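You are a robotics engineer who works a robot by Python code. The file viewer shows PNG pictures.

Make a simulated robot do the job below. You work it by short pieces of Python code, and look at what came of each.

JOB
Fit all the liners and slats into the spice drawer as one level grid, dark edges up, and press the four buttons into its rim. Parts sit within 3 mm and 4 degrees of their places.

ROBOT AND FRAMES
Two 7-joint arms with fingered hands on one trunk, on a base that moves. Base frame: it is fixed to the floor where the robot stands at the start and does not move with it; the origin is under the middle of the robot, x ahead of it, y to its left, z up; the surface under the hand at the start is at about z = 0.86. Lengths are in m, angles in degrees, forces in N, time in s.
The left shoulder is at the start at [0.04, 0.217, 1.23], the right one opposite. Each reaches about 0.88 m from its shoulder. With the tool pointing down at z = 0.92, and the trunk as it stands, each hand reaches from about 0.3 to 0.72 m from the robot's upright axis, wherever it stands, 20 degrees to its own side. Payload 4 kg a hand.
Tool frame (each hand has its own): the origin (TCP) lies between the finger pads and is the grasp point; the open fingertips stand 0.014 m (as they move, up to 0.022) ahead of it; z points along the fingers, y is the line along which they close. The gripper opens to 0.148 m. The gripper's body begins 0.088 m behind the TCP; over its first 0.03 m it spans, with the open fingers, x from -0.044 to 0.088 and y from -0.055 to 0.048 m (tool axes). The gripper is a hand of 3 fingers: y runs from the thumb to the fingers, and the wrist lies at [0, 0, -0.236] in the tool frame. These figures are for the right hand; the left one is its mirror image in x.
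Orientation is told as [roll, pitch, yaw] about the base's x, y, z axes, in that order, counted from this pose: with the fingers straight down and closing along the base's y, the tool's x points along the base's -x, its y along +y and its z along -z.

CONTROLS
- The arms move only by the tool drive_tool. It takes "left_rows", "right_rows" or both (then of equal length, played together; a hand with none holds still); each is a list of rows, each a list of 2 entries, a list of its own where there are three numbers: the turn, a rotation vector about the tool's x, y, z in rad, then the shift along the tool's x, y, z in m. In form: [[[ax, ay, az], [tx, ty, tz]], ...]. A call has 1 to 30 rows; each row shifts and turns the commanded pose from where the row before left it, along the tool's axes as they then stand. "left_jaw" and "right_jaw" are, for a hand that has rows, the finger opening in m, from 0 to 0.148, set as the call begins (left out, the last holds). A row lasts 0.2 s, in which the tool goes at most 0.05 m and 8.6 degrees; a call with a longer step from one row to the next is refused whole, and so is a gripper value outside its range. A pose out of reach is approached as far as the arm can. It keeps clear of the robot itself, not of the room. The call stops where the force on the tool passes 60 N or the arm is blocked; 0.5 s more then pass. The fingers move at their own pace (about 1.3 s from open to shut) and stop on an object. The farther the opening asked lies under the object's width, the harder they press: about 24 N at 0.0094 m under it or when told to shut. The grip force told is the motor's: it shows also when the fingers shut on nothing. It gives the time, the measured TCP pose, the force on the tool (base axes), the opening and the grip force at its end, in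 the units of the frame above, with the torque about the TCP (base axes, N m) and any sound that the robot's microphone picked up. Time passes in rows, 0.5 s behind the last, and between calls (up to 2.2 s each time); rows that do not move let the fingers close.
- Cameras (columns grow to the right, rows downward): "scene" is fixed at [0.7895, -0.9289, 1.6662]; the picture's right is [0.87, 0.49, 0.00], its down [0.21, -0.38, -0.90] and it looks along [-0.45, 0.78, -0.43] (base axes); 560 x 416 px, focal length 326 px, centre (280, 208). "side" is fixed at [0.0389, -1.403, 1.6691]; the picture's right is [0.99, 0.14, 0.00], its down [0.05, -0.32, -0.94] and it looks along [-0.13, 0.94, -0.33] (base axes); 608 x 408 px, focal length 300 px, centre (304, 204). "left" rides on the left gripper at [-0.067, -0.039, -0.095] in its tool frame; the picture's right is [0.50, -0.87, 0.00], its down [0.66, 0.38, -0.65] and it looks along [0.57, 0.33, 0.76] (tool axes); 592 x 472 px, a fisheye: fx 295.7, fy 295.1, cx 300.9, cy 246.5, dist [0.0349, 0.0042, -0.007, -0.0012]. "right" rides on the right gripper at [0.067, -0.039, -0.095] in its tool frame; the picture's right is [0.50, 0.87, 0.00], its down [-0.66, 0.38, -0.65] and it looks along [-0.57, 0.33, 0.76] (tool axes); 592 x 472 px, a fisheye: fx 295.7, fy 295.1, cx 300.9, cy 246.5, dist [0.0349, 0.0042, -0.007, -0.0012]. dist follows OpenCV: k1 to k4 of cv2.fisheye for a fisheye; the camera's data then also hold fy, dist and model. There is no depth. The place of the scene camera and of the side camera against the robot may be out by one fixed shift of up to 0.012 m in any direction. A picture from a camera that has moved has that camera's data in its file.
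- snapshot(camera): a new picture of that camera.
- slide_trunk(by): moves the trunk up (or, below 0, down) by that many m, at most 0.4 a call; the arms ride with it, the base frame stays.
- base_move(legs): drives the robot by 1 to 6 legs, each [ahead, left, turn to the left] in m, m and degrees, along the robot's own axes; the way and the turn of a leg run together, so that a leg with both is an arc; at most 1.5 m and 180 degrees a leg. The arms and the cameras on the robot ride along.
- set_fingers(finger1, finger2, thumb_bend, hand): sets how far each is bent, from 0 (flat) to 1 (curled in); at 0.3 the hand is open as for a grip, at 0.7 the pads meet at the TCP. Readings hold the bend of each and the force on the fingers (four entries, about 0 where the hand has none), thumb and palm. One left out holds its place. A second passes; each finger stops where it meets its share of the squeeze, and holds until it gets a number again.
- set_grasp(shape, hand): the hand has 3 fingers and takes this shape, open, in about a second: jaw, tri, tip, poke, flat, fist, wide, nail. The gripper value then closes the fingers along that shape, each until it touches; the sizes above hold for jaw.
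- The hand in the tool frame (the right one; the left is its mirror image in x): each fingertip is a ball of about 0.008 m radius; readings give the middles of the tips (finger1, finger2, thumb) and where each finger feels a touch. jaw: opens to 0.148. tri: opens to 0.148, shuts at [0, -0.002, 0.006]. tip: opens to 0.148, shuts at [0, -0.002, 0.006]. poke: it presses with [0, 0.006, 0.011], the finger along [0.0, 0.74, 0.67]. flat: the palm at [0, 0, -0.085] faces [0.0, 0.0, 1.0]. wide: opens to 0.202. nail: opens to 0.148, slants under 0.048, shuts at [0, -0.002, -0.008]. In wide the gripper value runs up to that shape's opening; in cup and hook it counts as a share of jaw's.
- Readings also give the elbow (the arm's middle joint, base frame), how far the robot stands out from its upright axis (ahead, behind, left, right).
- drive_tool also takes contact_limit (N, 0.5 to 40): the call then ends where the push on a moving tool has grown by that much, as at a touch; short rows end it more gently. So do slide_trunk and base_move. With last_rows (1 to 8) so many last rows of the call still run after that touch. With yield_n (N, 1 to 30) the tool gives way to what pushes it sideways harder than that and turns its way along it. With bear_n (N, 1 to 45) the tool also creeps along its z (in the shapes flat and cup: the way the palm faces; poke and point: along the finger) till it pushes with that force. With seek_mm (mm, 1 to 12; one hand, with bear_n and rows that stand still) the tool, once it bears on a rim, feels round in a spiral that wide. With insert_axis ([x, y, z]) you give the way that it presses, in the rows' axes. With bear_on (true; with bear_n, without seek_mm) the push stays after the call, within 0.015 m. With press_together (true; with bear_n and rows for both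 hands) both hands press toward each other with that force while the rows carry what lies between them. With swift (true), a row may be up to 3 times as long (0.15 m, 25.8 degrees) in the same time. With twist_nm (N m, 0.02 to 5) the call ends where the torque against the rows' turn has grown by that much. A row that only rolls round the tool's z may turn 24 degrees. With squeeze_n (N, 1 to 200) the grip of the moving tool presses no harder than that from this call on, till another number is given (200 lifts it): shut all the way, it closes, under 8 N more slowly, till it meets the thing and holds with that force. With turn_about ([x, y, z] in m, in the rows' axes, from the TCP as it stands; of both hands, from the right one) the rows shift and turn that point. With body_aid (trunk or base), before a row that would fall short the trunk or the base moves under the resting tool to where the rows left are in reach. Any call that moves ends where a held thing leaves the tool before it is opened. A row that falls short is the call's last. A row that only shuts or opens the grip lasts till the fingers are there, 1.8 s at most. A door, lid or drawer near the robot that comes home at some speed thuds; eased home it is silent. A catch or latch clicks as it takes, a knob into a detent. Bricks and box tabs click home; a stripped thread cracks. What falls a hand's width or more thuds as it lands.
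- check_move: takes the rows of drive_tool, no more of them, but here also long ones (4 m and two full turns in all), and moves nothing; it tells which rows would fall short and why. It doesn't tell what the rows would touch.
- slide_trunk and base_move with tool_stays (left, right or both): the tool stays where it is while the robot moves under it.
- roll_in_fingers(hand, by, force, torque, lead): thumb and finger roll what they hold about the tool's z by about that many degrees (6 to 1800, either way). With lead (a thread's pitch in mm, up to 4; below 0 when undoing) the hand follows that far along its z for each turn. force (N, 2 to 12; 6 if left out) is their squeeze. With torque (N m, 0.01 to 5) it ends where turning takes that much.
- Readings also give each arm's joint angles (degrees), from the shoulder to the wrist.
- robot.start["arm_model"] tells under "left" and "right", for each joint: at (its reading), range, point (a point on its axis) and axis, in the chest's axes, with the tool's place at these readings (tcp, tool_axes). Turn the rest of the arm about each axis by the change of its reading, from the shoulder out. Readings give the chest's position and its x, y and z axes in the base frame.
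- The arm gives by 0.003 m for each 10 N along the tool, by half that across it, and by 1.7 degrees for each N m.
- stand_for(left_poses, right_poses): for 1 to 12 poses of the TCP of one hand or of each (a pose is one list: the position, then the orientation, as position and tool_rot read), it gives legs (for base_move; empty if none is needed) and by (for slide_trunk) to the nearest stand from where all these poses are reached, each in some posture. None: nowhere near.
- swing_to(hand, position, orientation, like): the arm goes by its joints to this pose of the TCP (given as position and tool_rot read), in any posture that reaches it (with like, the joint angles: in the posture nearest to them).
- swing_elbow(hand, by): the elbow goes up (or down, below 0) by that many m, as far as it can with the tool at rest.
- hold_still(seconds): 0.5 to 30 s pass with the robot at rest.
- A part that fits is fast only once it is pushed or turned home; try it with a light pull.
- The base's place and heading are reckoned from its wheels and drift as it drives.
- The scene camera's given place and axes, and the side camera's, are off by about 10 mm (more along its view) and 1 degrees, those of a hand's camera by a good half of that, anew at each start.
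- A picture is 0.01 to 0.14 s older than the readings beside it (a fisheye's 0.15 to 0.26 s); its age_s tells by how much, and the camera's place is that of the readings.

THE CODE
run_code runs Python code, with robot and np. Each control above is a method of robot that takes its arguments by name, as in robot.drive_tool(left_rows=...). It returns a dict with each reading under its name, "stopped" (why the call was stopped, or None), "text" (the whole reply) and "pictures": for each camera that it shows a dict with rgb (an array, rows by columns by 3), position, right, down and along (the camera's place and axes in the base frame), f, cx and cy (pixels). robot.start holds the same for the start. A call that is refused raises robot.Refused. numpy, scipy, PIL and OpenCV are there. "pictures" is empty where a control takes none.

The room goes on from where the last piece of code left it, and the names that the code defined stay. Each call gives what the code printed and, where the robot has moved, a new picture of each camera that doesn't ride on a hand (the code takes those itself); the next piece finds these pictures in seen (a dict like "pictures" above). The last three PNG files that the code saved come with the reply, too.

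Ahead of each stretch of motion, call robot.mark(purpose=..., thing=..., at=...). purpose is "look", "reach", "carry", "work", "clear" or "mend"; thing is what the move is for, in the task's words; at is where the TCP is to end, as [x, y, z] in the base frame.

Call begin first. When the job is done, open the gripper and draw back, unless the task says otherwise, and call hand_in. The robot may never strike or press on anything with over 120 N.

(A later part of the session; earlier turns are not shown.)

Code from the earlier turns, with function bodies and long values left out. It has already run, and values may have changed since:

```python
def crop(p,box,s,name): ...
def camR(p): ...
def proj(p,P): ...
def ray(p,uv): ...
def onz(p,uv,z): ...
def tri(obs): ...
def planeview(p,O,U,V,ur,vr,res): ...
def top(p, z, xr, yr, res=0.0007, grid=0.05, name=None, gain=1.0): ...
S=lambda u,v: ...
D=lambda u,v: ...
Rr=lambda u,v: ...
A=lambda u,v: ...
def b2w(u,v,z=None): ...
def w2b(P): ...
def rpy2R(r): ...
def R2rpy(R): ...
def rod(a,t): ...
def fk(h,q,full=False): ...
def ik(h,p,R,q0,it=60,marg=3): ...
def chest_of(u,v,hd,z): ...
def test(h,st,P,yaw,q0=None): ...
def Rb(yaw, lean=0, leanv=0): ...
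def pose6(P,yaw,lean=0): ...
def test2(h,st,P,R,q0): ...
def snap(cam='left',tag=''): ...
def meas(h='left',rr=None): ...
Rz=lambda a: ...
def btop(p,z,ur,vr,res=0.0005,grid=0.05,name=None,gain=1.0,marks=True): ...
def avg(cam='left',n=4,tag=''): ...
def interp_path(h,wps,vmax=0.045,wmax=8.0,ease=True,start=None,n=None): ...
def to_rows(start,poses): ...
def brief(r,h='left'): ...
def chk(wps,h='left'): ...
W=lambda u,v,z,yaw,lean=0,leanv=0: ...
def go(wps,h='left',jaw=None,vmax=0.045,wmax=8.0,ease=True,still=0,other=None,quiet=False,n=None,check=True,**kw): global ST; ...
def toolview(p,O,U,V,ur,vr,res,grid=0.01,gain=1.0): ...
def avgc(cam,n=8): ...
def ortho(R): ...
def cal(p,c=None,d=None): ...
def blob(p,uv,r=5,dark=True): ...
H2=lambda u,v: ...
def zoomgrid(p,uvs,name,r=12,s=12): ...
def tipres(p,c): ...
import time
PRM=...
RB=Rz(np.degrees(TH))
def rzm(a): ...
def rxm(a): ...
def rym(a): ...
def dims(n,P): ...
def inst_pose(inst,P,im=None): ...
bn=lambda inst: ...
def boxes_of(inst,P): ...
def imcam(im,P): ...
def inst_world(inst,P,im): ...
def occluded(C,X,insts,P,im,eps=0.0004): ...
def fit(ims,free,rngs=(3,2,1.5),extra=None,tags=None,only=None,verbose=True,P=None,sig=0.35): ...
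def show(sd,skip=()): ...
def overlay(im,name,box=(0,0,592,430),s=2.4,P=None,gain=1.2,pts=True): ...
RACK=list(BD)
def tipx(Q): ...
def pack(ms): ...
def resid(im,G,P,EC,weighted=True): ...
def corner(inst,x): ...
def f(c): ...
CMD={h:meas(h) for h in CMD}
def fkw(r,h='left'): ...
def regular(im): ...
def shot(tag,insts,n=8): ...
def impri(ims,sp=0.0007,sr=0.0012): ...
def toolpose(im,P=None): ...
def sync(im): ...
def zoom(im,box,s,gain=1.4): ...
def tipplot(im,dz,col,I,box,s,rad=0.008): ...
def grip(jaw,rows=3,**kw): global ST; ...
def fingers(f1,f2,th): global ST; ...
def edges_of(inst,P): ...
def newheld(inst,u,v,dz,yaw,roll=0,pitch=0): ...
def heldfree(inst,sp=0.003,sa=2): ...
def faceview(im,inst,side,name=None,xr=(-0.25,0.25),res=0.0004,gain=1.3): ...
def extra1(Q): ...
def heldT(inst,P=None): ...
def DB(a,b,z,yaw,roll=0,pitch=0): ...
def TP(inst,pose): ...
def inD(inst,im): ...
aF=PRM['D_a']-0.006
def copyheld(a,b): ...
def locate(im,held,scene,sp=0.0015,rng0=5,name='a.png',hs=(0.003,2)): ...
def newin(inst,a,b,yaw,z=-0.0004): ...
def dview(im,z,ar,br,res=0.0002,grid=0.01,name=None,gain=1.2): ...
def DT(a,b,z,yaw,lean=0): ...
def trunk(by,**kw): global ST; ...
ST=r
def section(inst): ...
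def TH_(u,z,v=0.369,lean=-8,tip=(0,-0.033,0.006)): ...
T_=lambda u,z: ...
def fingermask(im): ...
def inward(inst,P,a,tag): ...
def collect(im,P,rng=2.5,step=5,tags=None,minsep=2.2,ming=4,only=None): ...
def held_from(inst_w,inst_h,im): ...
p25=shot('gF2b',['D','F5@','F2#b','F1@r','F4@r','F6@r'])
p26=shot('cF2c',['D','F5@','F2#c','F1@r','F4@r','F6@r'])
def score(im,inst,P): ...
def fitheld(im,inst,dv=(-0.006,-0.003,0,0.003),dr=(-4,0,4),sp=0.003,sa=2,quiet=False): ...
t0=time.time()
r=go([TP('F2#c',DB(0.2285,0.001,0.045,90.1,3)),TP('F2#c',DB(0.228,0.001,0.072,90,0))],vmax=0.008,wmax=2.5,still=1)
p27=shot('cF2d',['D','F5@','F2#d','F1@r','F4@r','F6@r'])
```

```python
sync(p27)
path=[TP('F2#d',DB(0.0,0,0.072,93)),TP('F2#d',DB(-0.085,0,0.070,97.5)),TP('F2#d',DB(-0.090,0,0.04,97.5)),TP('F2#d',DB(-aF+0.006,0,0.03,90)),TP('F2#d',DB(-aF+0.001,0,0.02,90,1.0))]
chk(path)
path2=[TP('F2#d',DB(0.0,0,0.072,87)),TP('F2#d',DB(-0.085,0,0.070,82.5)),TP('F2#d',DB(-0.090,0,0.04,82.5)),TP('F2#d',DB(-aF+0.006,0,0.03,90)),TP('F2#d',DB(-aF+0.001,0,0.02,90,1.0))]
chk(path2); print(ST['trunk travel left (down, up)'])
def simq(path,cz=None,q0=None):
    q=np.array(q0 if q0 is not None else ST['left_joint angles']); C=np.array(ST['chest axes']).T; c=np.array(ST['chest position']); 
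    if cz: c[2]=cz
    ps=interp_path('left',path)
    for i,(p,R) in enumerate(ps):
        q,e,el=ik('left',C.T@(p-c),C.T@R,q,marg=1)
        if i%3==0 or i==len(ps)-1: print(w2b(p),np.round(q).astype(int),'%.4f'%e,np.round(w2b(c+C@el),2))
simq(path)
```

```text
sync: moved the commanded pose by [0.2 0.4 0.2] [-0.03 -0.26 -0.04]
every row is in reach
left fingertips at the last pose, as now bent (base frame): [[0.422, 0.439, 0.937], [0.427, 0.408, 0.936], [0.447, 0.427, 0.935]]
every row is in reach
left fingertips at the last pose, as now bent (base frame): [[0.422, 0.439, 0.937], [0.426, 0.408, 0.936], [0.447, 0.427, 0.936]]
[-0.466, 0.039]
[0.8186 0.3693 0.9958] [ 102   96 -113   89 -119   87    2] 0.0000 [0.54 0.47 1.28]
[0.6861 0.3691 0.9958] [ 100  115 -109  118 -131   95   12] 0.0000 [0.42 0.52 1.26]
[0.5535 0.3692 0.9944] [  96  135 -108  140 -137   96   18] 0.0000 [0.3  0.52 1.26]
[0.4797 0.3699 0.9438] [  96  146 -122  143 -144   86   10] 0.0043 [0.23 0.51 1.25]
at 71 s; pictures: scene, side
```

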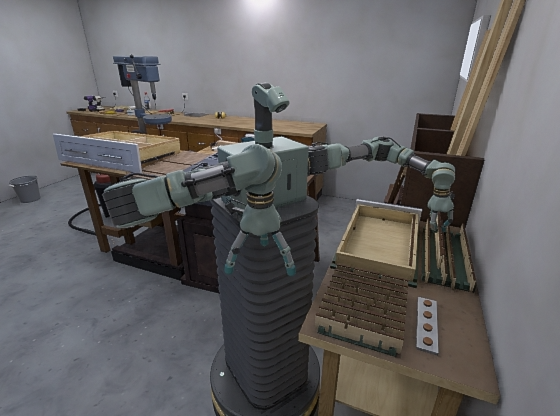

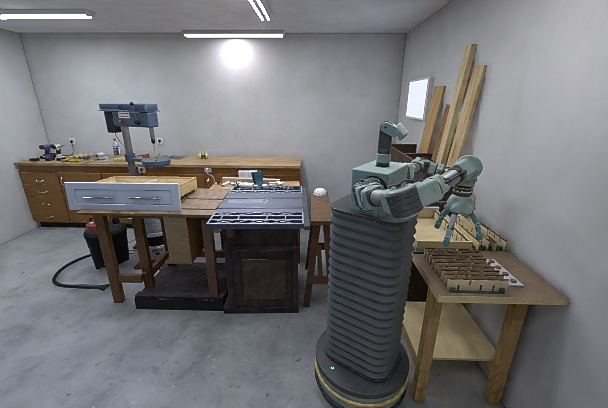

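```python
r=go([TP('F2#d',DB(0.10,0,0.073,92)),TP('F2#d',DB(-0.055,0,0.072,97.5)),TP('F2#d',DB(-0.070,0,0.066,97.5)),TP('F2#d',DB(-0.080,0,0.04,97.5))],vmax=0.02,wmax=3,still=1); print(r['left_bend'],r['left_fingertips'],r.get('left_touch'))
copyheld('F2#d','F2#e'); p28=shot('cF2e',['D','F5@','F2#e']+RACK[6:]); locate(p28,None,['D','F5@'],name=None); fitheld(p28,'F2#e',dv=(0,),dr=(0,)); inD('F2#e',p28); overlay(p28,'a.png',gain=1.1);
```

```text
t 75.3 stop=None  uvz [0.532  0.3685 0.9657] rpy [-6.2  0.3 96.9]  err mm [ 0.2 -0.7  1.9] deg [-0.17  0.1   0.03]
   F [-0.6  0.9 -1.9] M [0.02 0.04 0.02] w 0.0125 gf 15.5 ff [7.9, 7.7, 0.0, 0.0, 15.5, 0.1] q [95.6, 138.0, -115.7, 141.4, -141.1, 89.8, 21.6] chest z 1.2964
   >> left joints allow a turn about the tool's z of: [270.0, -170.0]
[0.65, 0.65, 0.7] [[-0.0152, 0.009, 0.0045], [0.015, 0.0074, 0.0066], [-0.0003, -0.0131, 0.0086]] [[-0.0152, 0.0033, 0.0095], [0.0153, 0.003, 0.0096], [-0.0001, -0.0091, 0.0087]]
cF2e 411 median |r| 0.15 px
i_cF2e_0=0.03(0.03)  i_cF2e_1=0.12(0.06)  i_cF2e_2=-0.03(0.03)  i_cF2e_3=0.17(0.17)  i_cF2e_4=0.07(0.16)  i_cF2e_5=-0.14(0.17)
cF2e 140 median |r| 0.10 px
scores [107]
F2#e_u=-4.26(0.09)  F2#e_v=-4.05(0.11)  F2#e_dz=8.41(0.20)  F2#e_yaw=0.50(0.06)  F2#e_roll=6.40(0.13)  F2#e_pitch=-0.49(0.13)
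F2#e in the drawer: mm [-79.53   0.    40.75] yaw 97.76 pitch -0.24 roll 0.21  bottom ends [ -47.5 -236.2  -19.5] [-112.   236.6  -17.4]
at 75 s; pictures: scene, side, a.png
```

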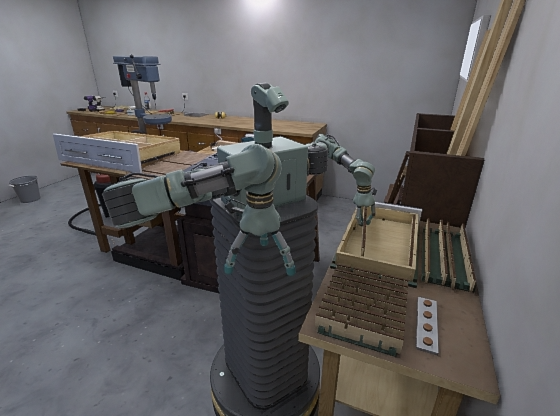

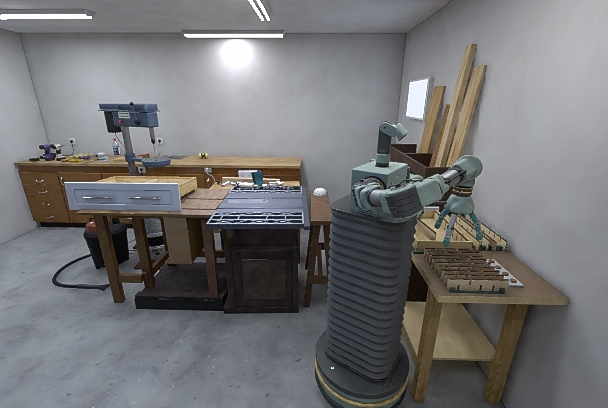

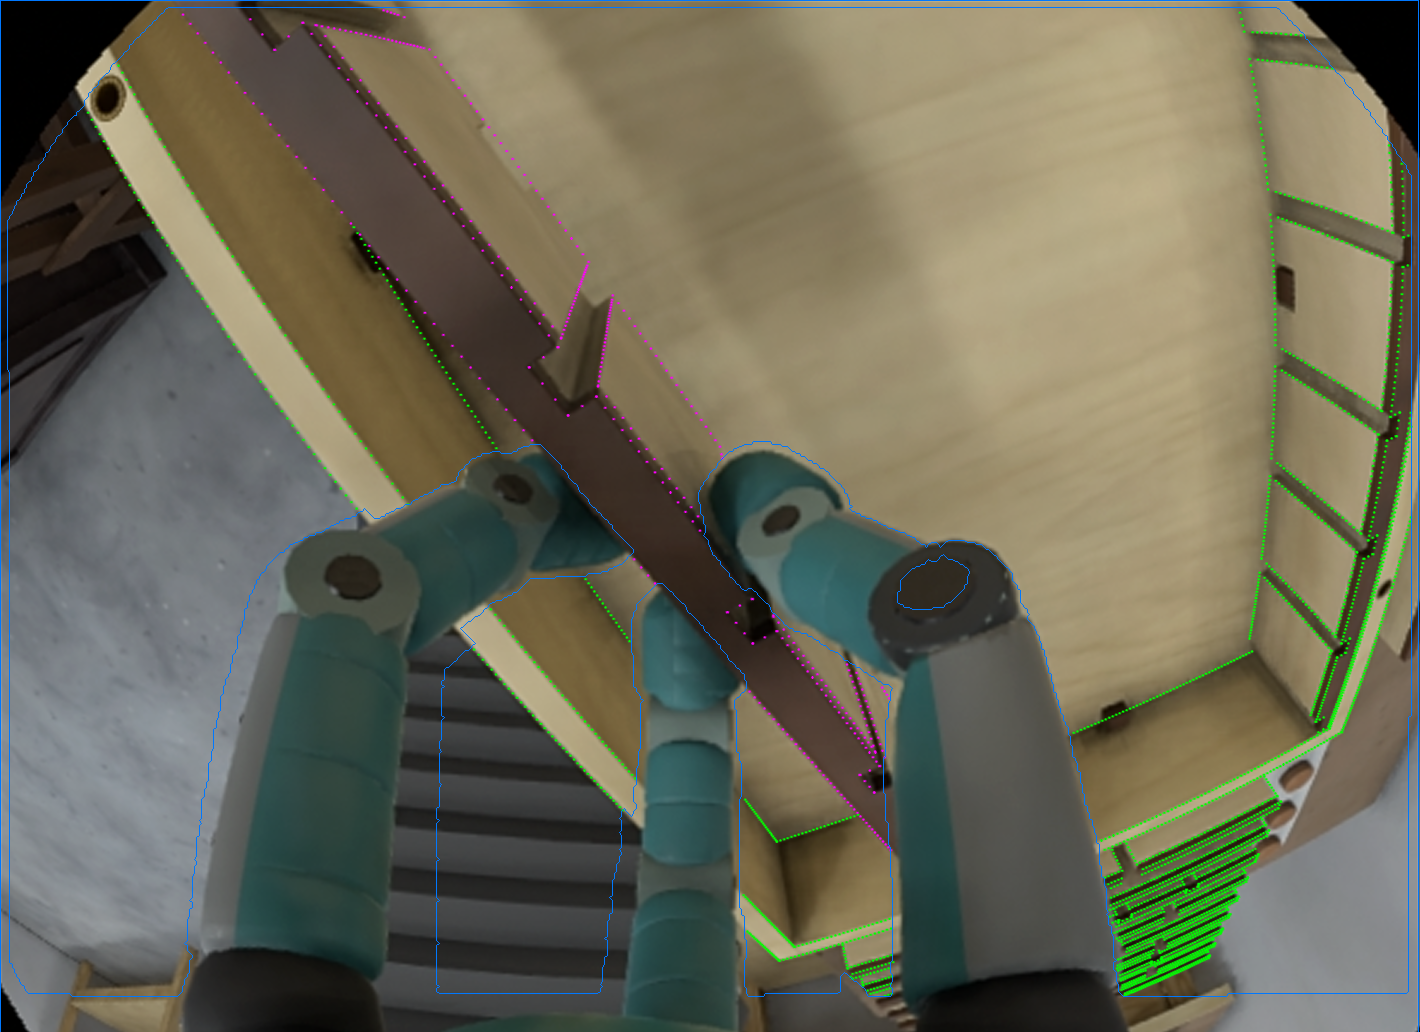

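```python
r=trunk(0.032,tool_stays='left')
copyheld('F2#e','F2#f'); p29=shot('cF2f',['D','F5@','F2#f']); locate(p29,None,['D','F5@'],name=None); fitheld(p29,'F2#f',dv=(0,),dr=(0,)); inD('F2#f',p29); sync(p29)
r=go([TP('F2#f',DB(-aF+0.008,0,0.032,90,0.3)),TP('F2#f',DB(-aF+0.0006,0,0.029,90,0.3))],vmax=0.008,wmax=1.5,contact_limit=5); print(r['left_fingertips'],r.get('left_touch'))
copyheld('F2#f','F2#g'); p30=shot('cF2g',['D','F5@','F2#g']); locate(p30,None,['D','F5@'],name=None); fitheld(p30,'F2#g',dv=(0,),dr=(0,)); inD('F2#g',p30); overlay(p30,'a.png',gain=1.1);
```

```text
t 76.6 stop=None  uvz [0.5317 0.3694 0.964 ] rpy [-6.5  0.3 96.9]  err mm [-0.1  0.2  0.2] deg [-0.14 -0.2   0.03]
   F [-0.8  0.1 -2.3] M [0.02 0.01 0.03] w 0.0125 gf 15.7 ff [7.8, 7.6, 0.0, 0.1, 15.4, 0.0] q [98.7, 137.6, -123.4, 138.9, -145.5, 86.5, 23.0] chest z 1.326
   tips [[-0.0152, 0.009, 0.0045], [0.015, 0.0074, 0.0066], [-0.0003, -0.0131, 0.0086]] touch [[-0.0152, 0.0029, 0.0091], [0.0164, 0.0031, 0.0091], [0.0005, -0.0087, 0.0086]]
cF2f 418 median |r| 0.15 px
i_cF2f_0=0.15(0.03)  i_cF2f_1=0.02(0.06)  i_cF2f_2=-0.01(0.03)  i_cF2f_3=0.25(0.17)  i_cF2f_4=0.05(0.16)  i_cF2f_5=0.70(0.16)
cF2f 145 median |r| 0.12 px
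scores [110]
F2#f_u=-4.25(0.09)  F2#f_v=-4.04(0.11)  F2#f_dz=8.39(0.21)  F2#f_yaw=0.48(0.06)  F2#f_roll=6.36(0.12)  F2#f_pitch=-0.51(0.13)
F2#f in the drawer: mm [-79.17   0.64  40.16] yaw 97.75 pitch -0.37 roll -0.18  bottom ends [ -46.9 -235.4  -20.6] [-111.2  237.4  -17.5]
sync: moved the commanded pose by [0.6 0.7 0.4] [ 0.09 -0.21  0.03]
t 79.5 stop=None  uvz [0.4784 0.3682 0.9527] rpy [-6.   0.5 88.9]  err mm [-0.7 -1.7 -0.3] deg [-0.04  0.07 -0.26]
   F [ 0.6  0.2 -2. ] M [ 0.02 -0.    0.02] w 0.0124 gf 15.7 ff [7.8, 7.2, 0.0, 0.1, 16.0, 0.1] q [84.2, 138.5, -129.6, 142.1, -147.2, 66.2, 28.3] chest z 1.3296
   >> left joints allow a turn about the tool's z of: [240.0, -160.0]
[[-0.0151, 0.0078, 0.0052], [0.015, 0.0074, 0.0066], [-0.0002, -0.015, 0.0089]] [[-0.0152, 0.0036, 0.009], [0.0163, 0.0022, 0.0088], [-0.0005, -0.01, 0.0089]]
cF2g 161 median |r| 0.09 px
i_cF2g_0=0.03(0.09)  i_cF2g_1=-0.07(0.08)  i_cF2g_2=-0.02(0.07)  i_cF2g_3=0.82(0.24)  i_cF2g_4=0.83(0.72)  i_cF2g_5=1.22(0.42)
cF2g 134 median |r| 0.07 px
scores [116]
F2#g_u=-4.72(0.10)  F2#g_v=-4.36(0.11)  F2#g_dz=8.24(0.24)  F2#g_yaw=0.21(0.06)  F2#g_roll=5.96(0.10)  F2#g_pitch=-1.33(0.16)
F2#g in the drawer: mm [-131.53   -0.56   29.62] yaw 89.54 pitch -0.86 roll -0.22  bottom ends [-133.2 -238.2  -33.2] [-129.4  238.9  -26. ]
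at 79 s; pictures: scene, side, a.png
```

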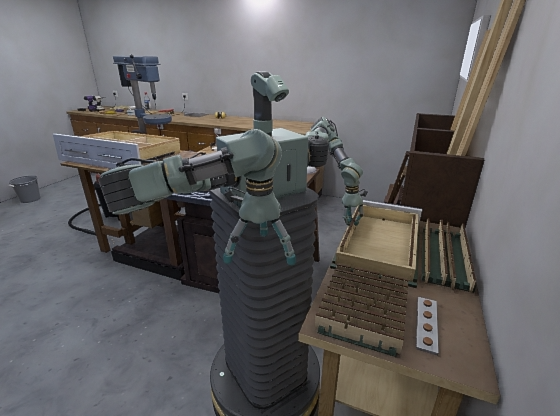

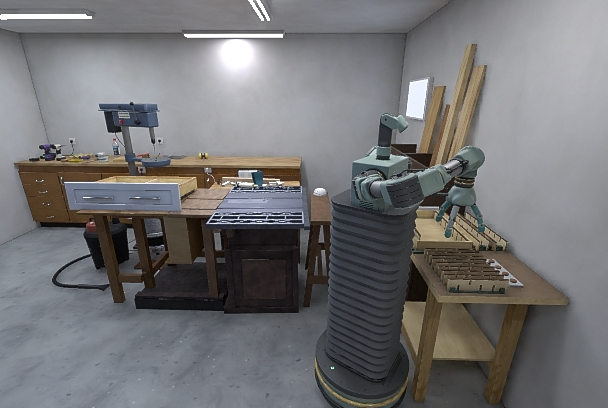

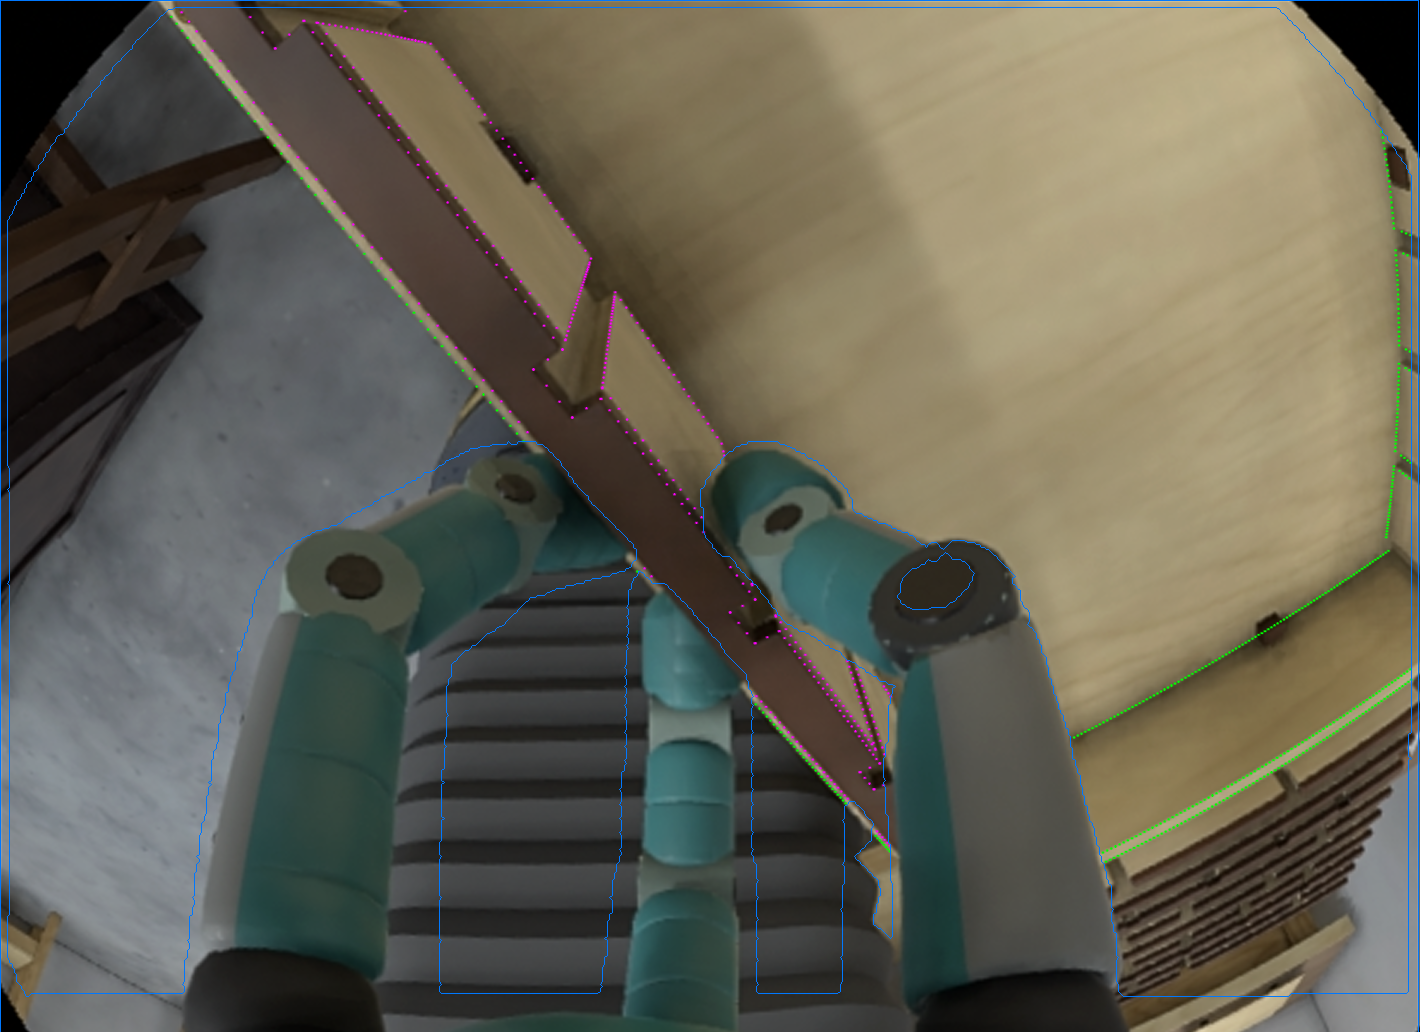

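```python
import inspect
names=['W','DT','Rb','DB','TP','go','chk','simq','grip','fingers','trunk','meas','brief','shot','newheld','copyheld','held_from','newin','locate','fitheld','fit','impri','heldfree','show','inD','sync','toolpose','overlay','zoom','dview','btop','imcam','faceview','section','avgc','crop','onz','tri','proj']
print({k:round(v,4) for k,v in PRM.items() if not k.startswith('i_') and '#' not in k})
print(p30['insts'])
overlay(p30,'a.png')
```

```text
{'D_u': 0.6151, 'D_v': 0.365, 'D_yaw': -0.3087, 'D_z': 0.9328, 'D_a': 0.1395, 'D_b': 0.239, 'D_t': 0.0118, 'D_zf': 0.8724, 'ts': 0.0077, 'tl': 0.0118, 'H': 0.0592, 'LL': 0.4772, 'LS': 0.4618, 'LN': 0.2631, 'sw': 0.0091, 'gd': 0.005, 'rb': 0.0123, 'zr': 0.926, 'P1': 0.1674, 'P2': 0.1116, 'P3': 0.0459, 'P4': -0.0079, 'P5': -0.0676, 'P6': -0.1195, 'P7': -0.1754, 'Qa': -0.0819, 'Qb': -0.0339, 'Qc': 0.0159, 'Qd': 0.0715, 'F1_u': 0.8141, 'F1_v': 0.3638, 'F1_yaw': 89.6911, 'F1_dz': 0.0, 'F1_roll': -0.0846, 'F1_pitch': 0.0, 'F2_u': 0.845, 'F2_v': 0.3638, 'F2_yaw': 89.714, 'F2_dz': 0.0, 'F2_roll': -0.0417, 'F2_pitch': 0.0, 'F3_u': 0.8767, 'F3_v': 0.3742, 'F3_yaw': 269.6877, 'F3_dz': 0.0, 'F3_roll': 0.1807, 'F3_pitch': 0.0, 'F4_u': 0.9074, 'F4_v': 0.3602, 'F4_yaw': 89.6986, 'F4_dz': 0.0, 'F4_roll': -0.246, 'F4_pitch': 0.0, 'F5_u': 0.9376, 'F5_v': 0.3632, 'F5_yaw': 89.6699, 'F5_dz': 0.0, 'F5_roll': -0.2149, 'F5_pitch': 0.0, 'F6_u': 0.9694, 'F6_v': 0.3699, 'F6_yaw': 89.6734, 'F6_dz': 0.0, 'F6_roll': 0.0386, 'F6_pitch': 0.0, 'N1_u': 0.6136, 'N1_v': -0.2412, 'N1_yaw': -0.0, 'N1_dz': 0.0, 'N1_roll': -0.0, 'N1_pitch': 0.0, 'N2_u': 0.6124, 'N2_v': -0.2045, 'N2_yaw': 0.0028, 'N2_dz': 0.0, 'N2_roll': -0.0485, 'N2_pitch': 0.0, 'N3_u': 0.6126, 'N3_v': -0.1687, 'N3_yaw': -0.0287, 'N3_dz': 0.0, 'N3_roll': -0.1683, 'N3_pitch': 0.0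, 'N4_u': 0.6126, 'N4_v': -0.1328, 'N4_yaw': 0.0036, 'N4_dz': 0.0, 'N4_roll': -0.4363, 'N4_pitch': 0.0, 'N5_u': 0.6128, 'N5_v': -0.0967, 'N5_yaw': 179.8775, 'N5_dz': 0.0, 'N5_roll': 0.5825, 'N5_pitch': 0.0, 'N6_u': 0.613, 'N6_v': -0.0612, 'N6_yaw': -0.1757, 'N6_dz': 0.0, 'N6_roll': -0.0377, 'N6_pitch': 0.0, 'N7_u': 0.613, 'N7_v': -0.0252, 'N7_yaw': 179.671, 'N7_dz': 0.0, 'N7_roll': -0.25, 'N7_pitch': 0.0, 'N8_u': 0.6132, 'N8_v': 0.0106, 'N8_yaw': -0.1943, 'N8_dz': 0.0, 'N8_roll': -0.149, 'N8_pitch': 0.0, 'N9_u': 0.6133, 'N9_v': 0.0465, 'N9_yaw': 179.7532, 'N9_dz': 0.0, 'N9_roll': 0.1544, 'N9_pitch': 0.0, 'c_rx': 0.0005, 'c_ry': -0.0057, 'c_rz': 0.0033, 'c_x': 0.008, 'c_y': 0.0015, 'c_z': -0.0046, 'eb': 0.0, 'rc_rx': 0.005, 'rc_ry': 0.0203, 'rc_rz': 0.0057, 'rc_x': 0.0064, 'rc_y': 0.0059, 'rc_z': 0.0069, 'o_u': 0.0003, 'o_v': -0.0028, 'o_yaw': 0.003, 'bd': 0.0044, 'F5@_u': np.float64(0.7486), 'F5@_v': np.float64(0.3643), 'F5@_dz': np.float64(0.9318), 'F5@_yaw': 89.6913, 'F5@_roll': 0, 'F5@_pitch': 0, 'F2@m_u': 0.8743, 'F2@m_v': 0.3634, 'F2@m_dz': 0.9327, 'F2@m_yaw': 89.7095, 'F2@m_roll': 32.8569, 'F2@m_pitch': 0.0151, 'F1@r_u': 0.8147, 'F1@r_v': 0.3637, 'F1@r_dz': 0.926, 'F1@r_yaw': 89.6596, 'F1@r_roll': -0.1161, 'F1@r_pitch': 0, 'F3@r_u': 0.8805, 'F3@r_v': 0.3742, 'F3@r_dz': 0.926, 'F3@r_yaw': 269.6168, 'F3@r_roll': -2.9617, 'F3@r_pitch': 0, 'F4@r_u': 0.9024, 'F4@r_v': 0.3599, 'F4@r_dz': 0.926, 'F4@r_yaw': 89.8132, 'F4@r_roll': -3.8024, 'F4@r_pitch': 0, 'F6@r_u': 0.9692, 'F6@r_v': 0.3694, 'F6@r_dz': 0.926, 'F6@r_yaw': 89.7368, 'F6@r_roll': 0.1966, 'F6@r_pitch': 0, 'F2@n_u': 0.8489, 'F2@n_v': 0.3644, 'F2@n_dz': 0.9454, 'F2@n_yaw': 89.648, 'F2@n_roll': 5.3182, 'F2@n_pitch': -0.0848, 'F2@o_u': 0.8491, 'F2@o_v': 0.3643, 'F2@o_dz': 0.9441, 'F2@o_yaw': 90.0601, 'F2@o_roll': 11.8368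, 'F2@o_pitch': 0.471}
['D', 'F5@', 'F2#g']
at 79 s; pictures: a.png
```

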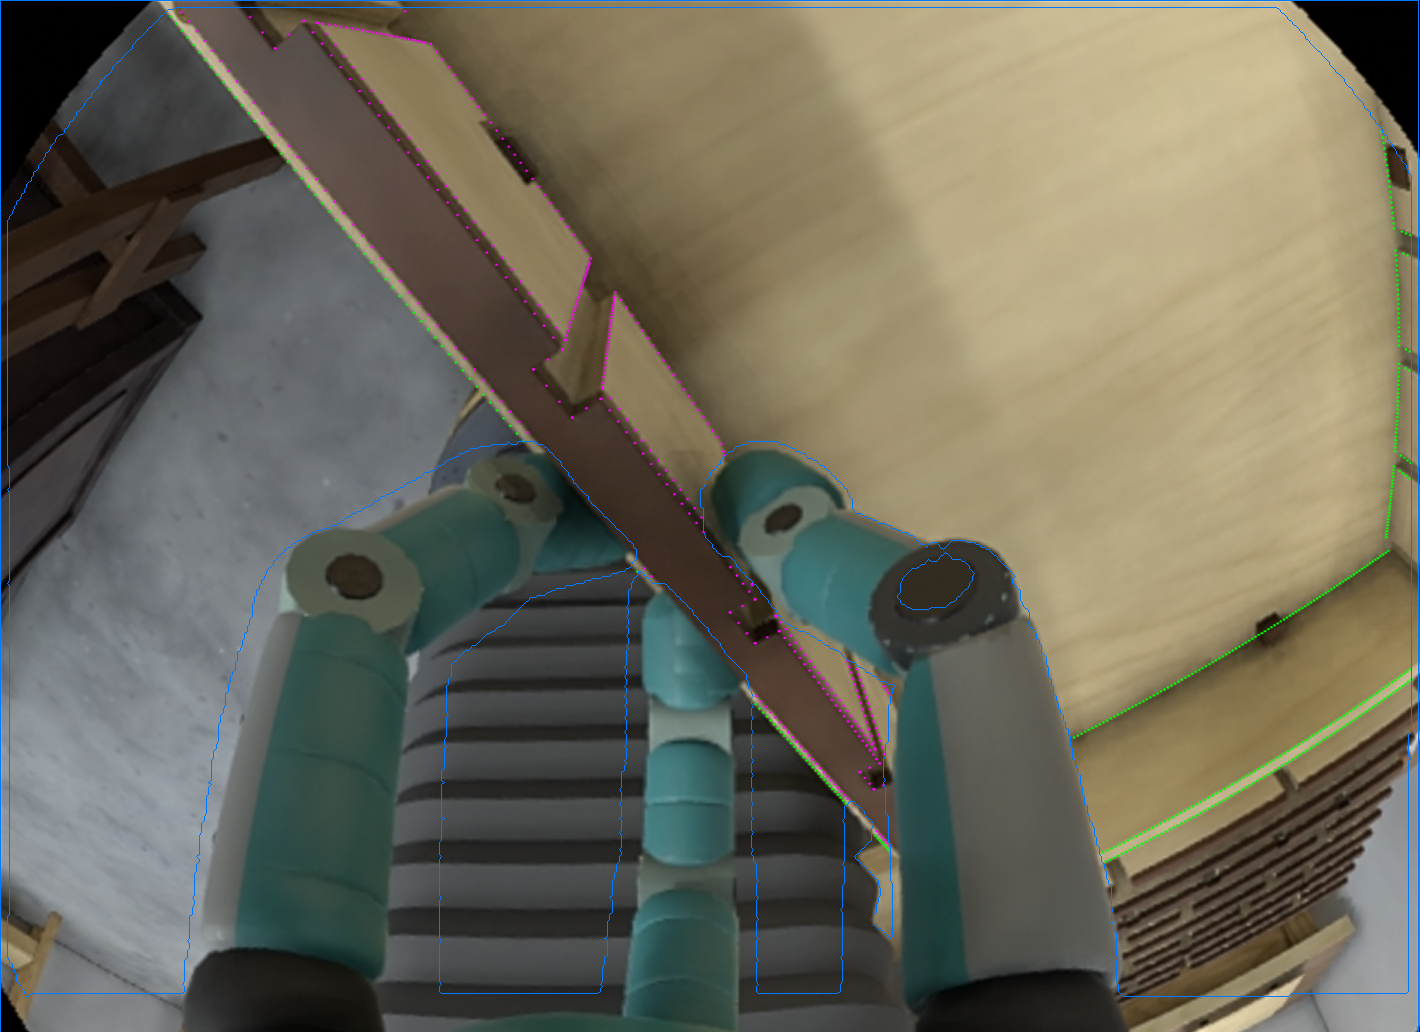

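```python
sync(p30); inD('F2#g',p30)
tg=TP('F2#g',DB(-aF+0.0005,0,0.026,90)); tg2=TP('F2#g',DB(-aF+0.0005,0,0.018,90))
print(w2b(tg[0]),w2b(CMD['left'][0]),R2rpy(RB.T@tg[1]))
robot.mark(purpose='carry',thing='near long liner',at=[float(x) for x in tg2[0]])
r=go([tg,tg2],vmax=0.003,contact_limit=2.5)
print(r['left_fingertips'],r.get('left_touch'))
p31=shot('p31',['D','F5@','F2#h']); copyheld('F2#g','F2#h')
locate(p31,'F2#h',['D','F5@'])
```

```text
sync: moved the commanded pose by [ 1.1 -0.1  0.7] [ 0.01 -0.12 -0.28]
F2#g in the drawer: mm [-131.53   -0.56   29.62] yaw 89.54 pitch -0.86 roll -0.22  bottom ends [-133.2 -238.2  -33.2] [-129.4  238.9  -26. ]
[0.4787 0.3703 0.95  ] [0.4802 0.3699 0.9537] [-5.9665  1.3009 89.3408]
t 80.8 stop=stopped in row 4 (left hand): the force on the tool changed by as much as was asked; the commanded pose now lies on the row's line, as far along as the tool got  uvz [0.4768 0.3689 0.9528] rpy [-5.8  1.1 89.4]  err mm [-1.9 -1.4 10.8] deg [0.2  0.16 0.06]
   F [ 1.3 -2.  -0.4] M [-0.02 -0.03 -0.03] w 0.012 gf 15.5 ff [7.5, 7.6, 0.1, 0.0, 15.9, 0.0] q [82.7, 137.0, -131.2, 140.9, -147.0, 62.5, 31.3] chest z 1.336
   >> left joints allow a turn about the tool's z of: [240.0, -160.0]
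   >> stopped in row 4 (left hand): the force on the tool changed by as much as was asked; the commanded pose now lies on the row's line, as far along as the tool got
[[-0.0149, 0.008, 0.0059], [0.015, 0.0074, 0.0066], [0.0003, -0.0154, 0.0096]] [[-0.0143, 0.002, 0.01], [0.015, 0.0019, 0.0089], [0.001, -0.0097, 0.0093]]
p31 120 median |r| 0.15 px
i_p31_0=0.03(0.09)  i_p31_1=-0.05(0.08)  i_p31_2=0.08(0.09)  i_p31_3=0.67(0.33)  i_p31_4=0.43(0.84)  i_p31_5=1.75(0.45)
p31 143 median |r| 0.10 px
F2#h_u=-4.68(0.09)  F2#h_v=-4.47(0.10)  F2#h_dz=8.12(0.21)  F2#h_yaw=0.17(0.06)  F2#h_roll=5.75(0.09)  F2#h_pitch=-1.14(0.15)
F2#h in the drawer: mm [-133.92    0.58   29.91] yaw 90.02 pitch 0.01 roll -0.11  bottom ends [-133.7 -238.   -29.3] [-133.9  239.2  -29.3]
at 81 s; pictures: scene, side, a.png
```

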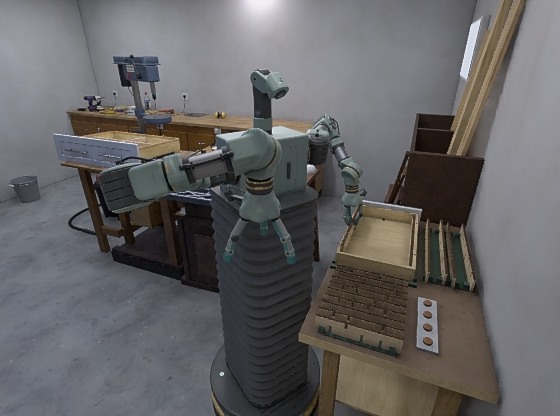

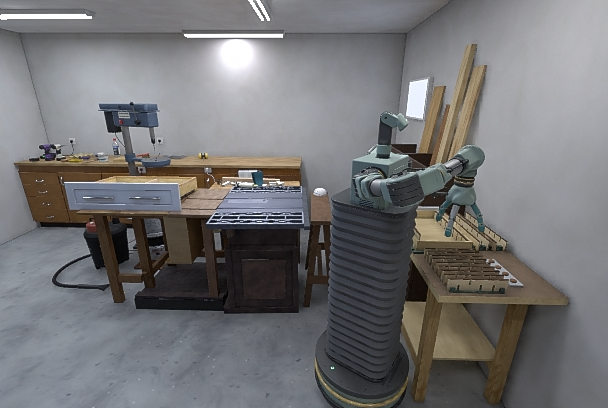

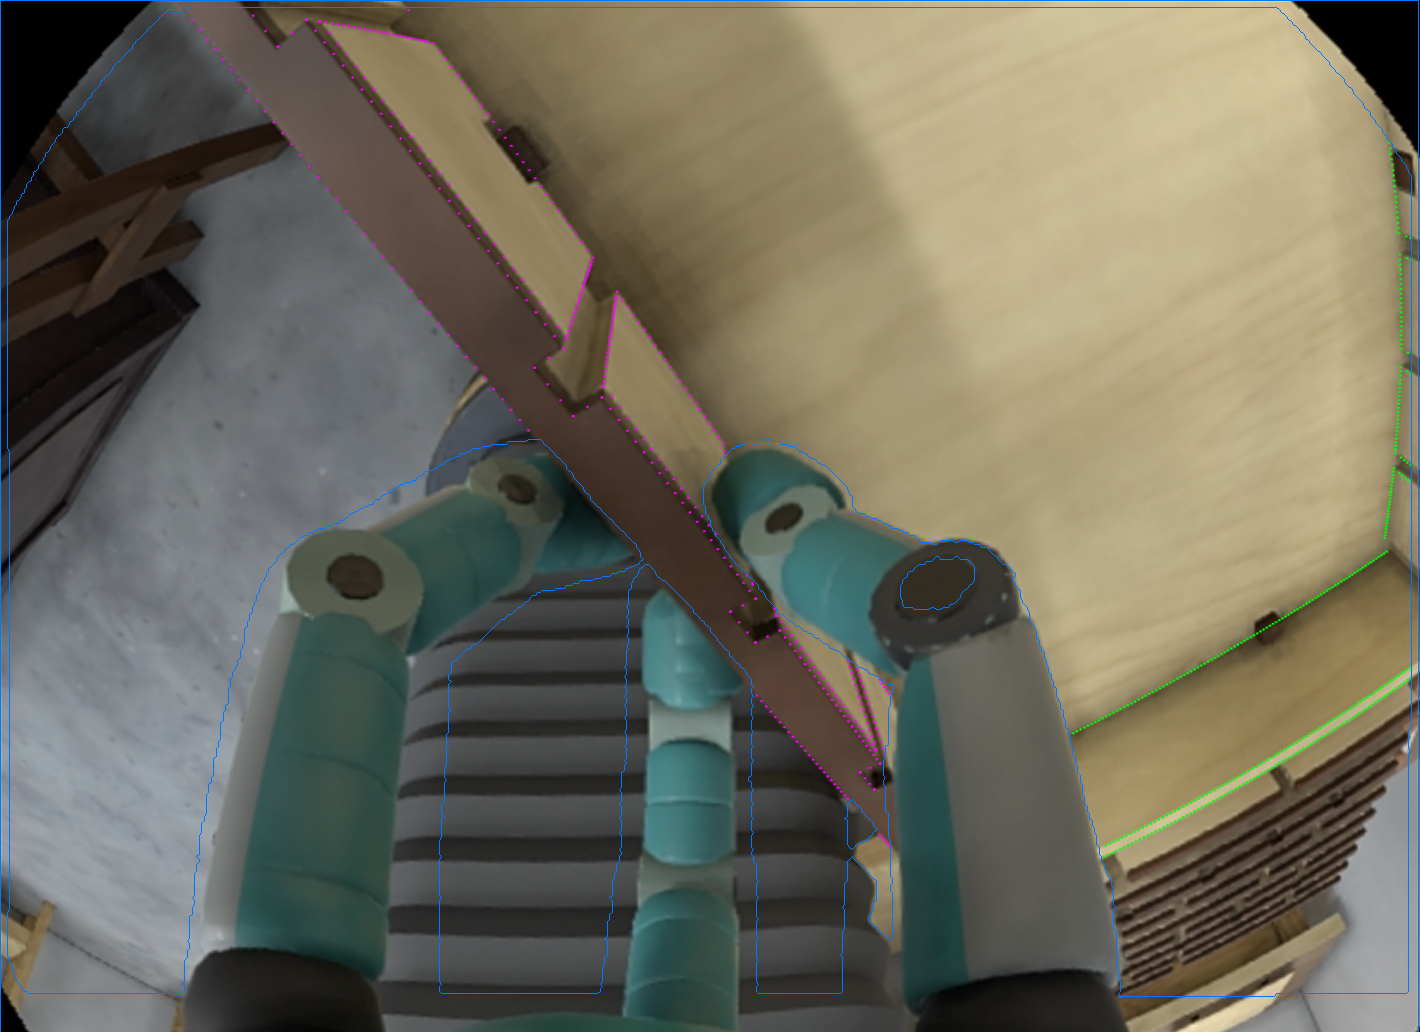

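```python
sync(p31)
tg=TP('F2#h',DB(-aF+0.0003,0.0001,0.027,90)); tg2=TP('F2#h',DB(-aF+0.0003,0.0001,0.019,90))
print(w2b(tg[0]),w2b(CMD['left'][0]),R2rpy(RB.T@tg[1]))
r=go([tg,tg2],vmax=0.003,contact_limit=4)
print(r['left_fingertips'],r.get('left_touch'))
p32=shot('p32',['D','F5@','F2#i']); copyheld('F2#h','F2#i')
locate(p32,'F2#i',['D','F5@'])
```

```text
sync: moved the commanded pose by [0.8 1.9 1.3] [-0.02 -0.07  0.03]
[0.4783 0.3704 0.9512] [0.4776 0.3708 0.9541] [-5.7519  1.1153 89.4121]
t 82.3 stop=stopped in row 5 (left hand): the force on the tool changed by as much as was asked; the commanded pose now lies on the row's line, as far along as the tool got  uvz [0.4804 0.3689 0.95  ] rpy [-6.   1.2 89.3]  err mm [ 2.1 -1.5  6.8] deg [-0.09 -0.25 -0.11]
   F [ 3.7 -0.5  2.8] M [0.07 0.04 0.01] w 0.0129 gf 10.7 ff [9.7, 2.9, 0.0, 0.1, 8.8, 0.1] q [83.3, 136.6, -131.8, 140.6, -147.7, 62.6, 31.7] chest z 1.3358
   >> left joints allow a turn about the tool's z of: [240.0, -160.0]
   >> stopped in row 5 (left hand): the force on the tool changed by as much as was asked; the commanded pose now lies on the row's line, as far along as the tool got
[[-0.0138, 0.0137, 0.0065], [0.0157, 0.0134, 0.007], [-0.0009, -0.0095, 0.0081]] [[-0.0135, 0.0114, 0.0116], [0.0147, 0.0104, 0.0091], [-0.0001, -0.0048, 0.0089]]
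p32 173 median |r| 0.17 px
i_p32_0=-0.11(0.09)  i_p32_1=0.06(0.08)  i_p32_2=-0.00(0.06)  i_p32_3=3.35(0.24)  i_p32_4=0.03(0.73)  i_p32_5=-0.51(0.46)
p32 20 median |r| 0.08 px
F2#i_u=-3.98(0.51)  F2#i_v=-4.05(0.40)  F2#i_dz=7.21(0.86)  F2#i_yaw=-0.02(0.25)  F2#i_roll=5.86(0.32)  F2#i_pitch=-1.96(0.52)
F2#i in the drawer: mm [-128.17   -1.01   23.88] yaw 89.84 pitch -0.71 roll -0.12  bottom ends [-128.7 -238.8  -38.3] [-127.4  238.3  -32.4]
at 82 s; pictures: scene, side, a.png
```

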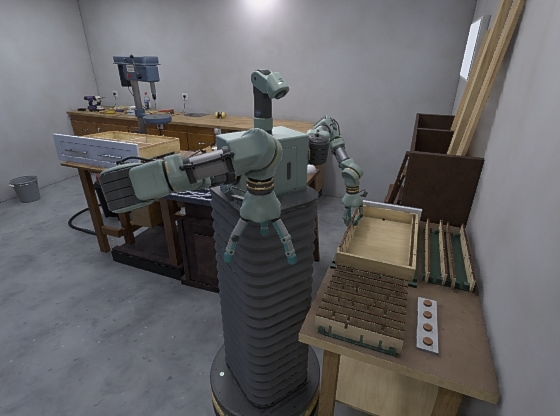

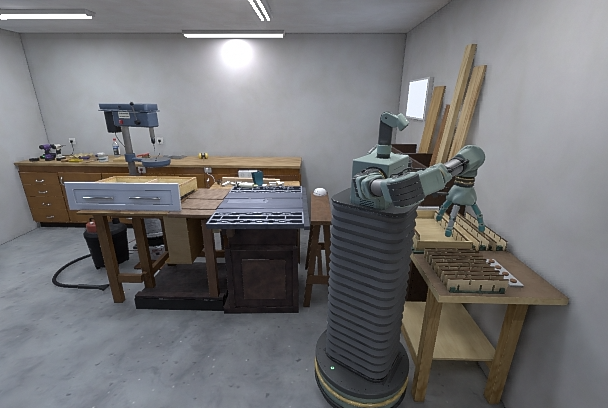

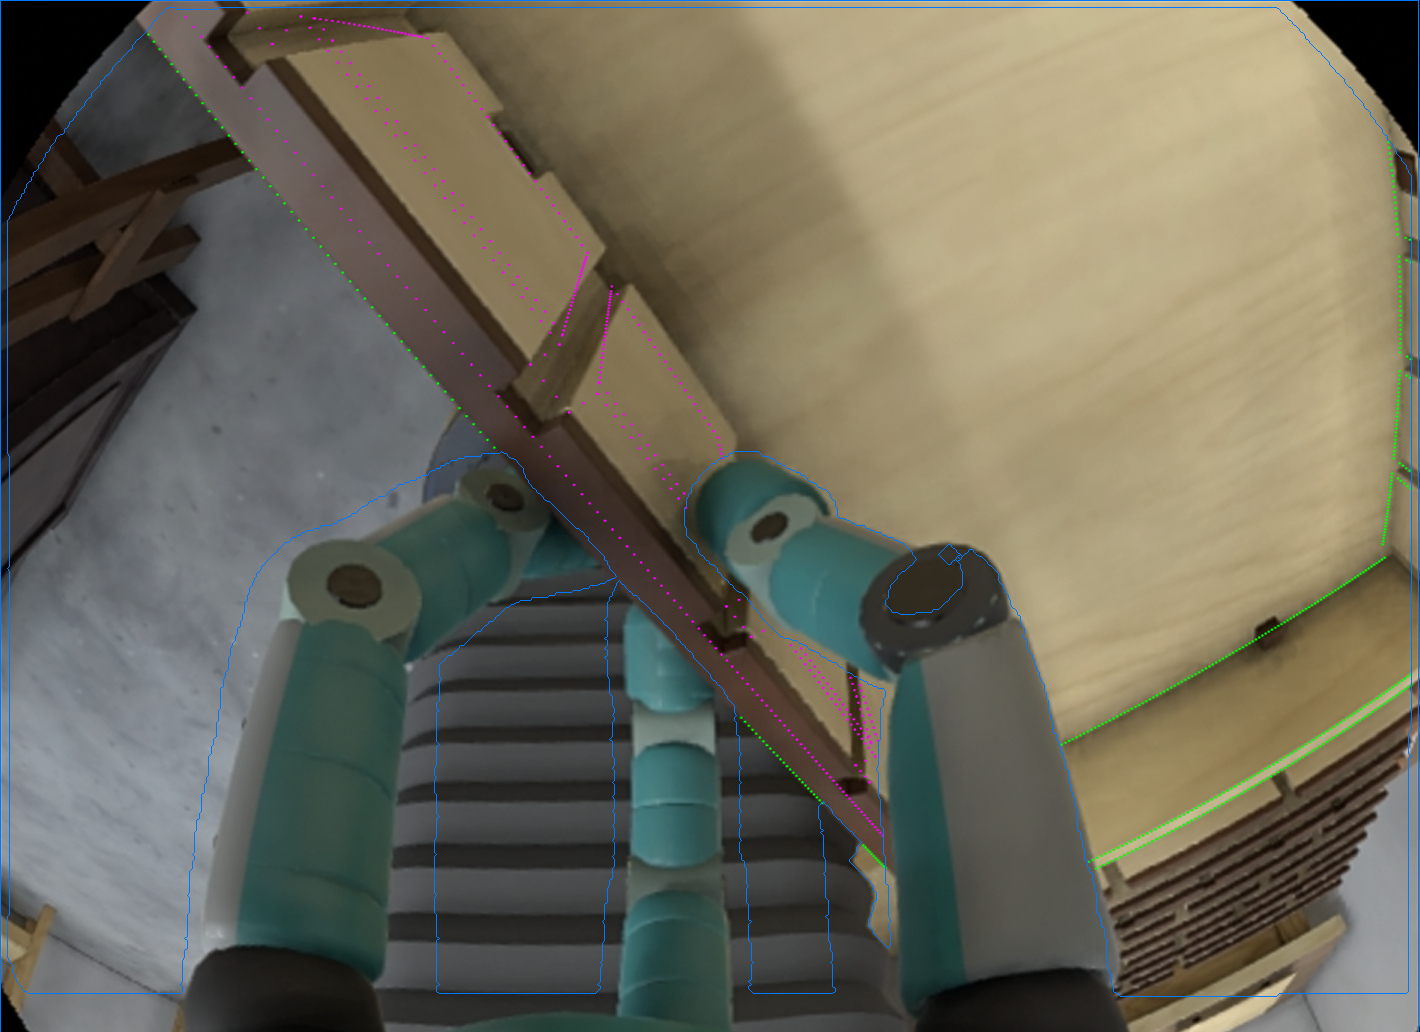

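```python
copyheld('F2#h','F2#i')
fitheld(p32,'F2#i',dv=(0.003,0.006,0.009),dr=(-6,-9,-12,-15))
inD('F2#i',p32); overlay(p32,'a.png')
print(ST['text'])
```

```text
p32 195 median |r| 0.18 px
scores [153, 153, 153, 152, 152, 152, 152, 152, 152, 152, 93, 91]
F2#i_u=-4.64(0.09)  F2#i_v=2.77(0.08)  F2#i_dz=7.58(0.14)  F2#i_yaw=0.38(0.06)  F2#i_roll=-5.08(0.10)  F2#i_pitch=-1.15(0.11)
F2#i in the drawer: mm [-134.99   -1.64   23.55] yaw 90.15 pitch 0.14 roll -11.05  bottom ends [-123.  -240.3  -34. ] [-124.3  236.8  -35.1]
time_s: 82.3
left_position: [0.4326, 0.4239, 0.95]
left_tool_rot: [-6.0, 1.2, 96.2]
left_force: [3.7, -0.1, 2.8]
left_torque: [0.06, 0.05, 0.01]
left_grip_width: 0.0129
left_gripper_force: 10.7
left_shape: fingers
left_bend: [0.64, 0.63, 0.7]
left_finger forces: [9.7, 2.9, 0.0, 0.1, 8.8, 0.1]
left_fingertips: [[-0.0138, 0.0137, 0.0065], [0.0157, 0.0134, 0.007], [-0.0009, -0.0095, 0.0081]]
left_touch: [[-0.0135, 0.0114, 0.0116], [0.0147, 0.0104, 0.0091], [-0.0001, -0.0048, 0.0089]]
left_joint angles: [83.3, 136.6, -131.8, 140.6, -147.7, 62.6, 31.7]
left_elbow: [0.2146, 0.5533, 1.3459]
right_position: [0.4318, -0.3682, 1.2504]
right_tool_rot: [0.0, 0.2, -33.2]
right_force: [-0.3, 0.0, -0.8]
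right_torque: [-0.03, 0.0, 0.01]
right_grip_width: 0.1479
right_gripper_force: 0.0
right_shape: jaw
right_bend: [0.3, 0.3, 0.3]
right_finger forces: [0.0, 0.0, 0.1, 0.0, 0.0, 0.0]
right_fingertips: [[0.0704, 0.0405, 0.0059], [-0.0713, 0.041, 0.0061], [0.0004, -0.0822, 0.0058]]
right_joint angles: [108.7, 51.0, -84.4, 118.0, -115.1, 127.5, 120.4]
right_elbow: [0.2106, -0.53, 1.4209]
left joints allow a turn about the tool's z of: [240.0, -160.0]
trunk travel left (down, up): [-0.508, -0.003]
robot x, y, heading: [0.1814, 0.0274, -27.1]
stands out: [0.488, 0.285, 0.572, 0.547]
chest position: [0.1852, 0.0254, 1.3358]
chest axes: [[0.8902, -0.4556, -0.0027], [0.4556, 0.8902, -0.001], [0.0028, -0.0004, 1.0]]
stopped in row 5 (left hand): the force on the tool changed by as much as was asked; the commanded pose now lies on the row's line, as far along as the tool got
at 82 s; pictures: a.png
```

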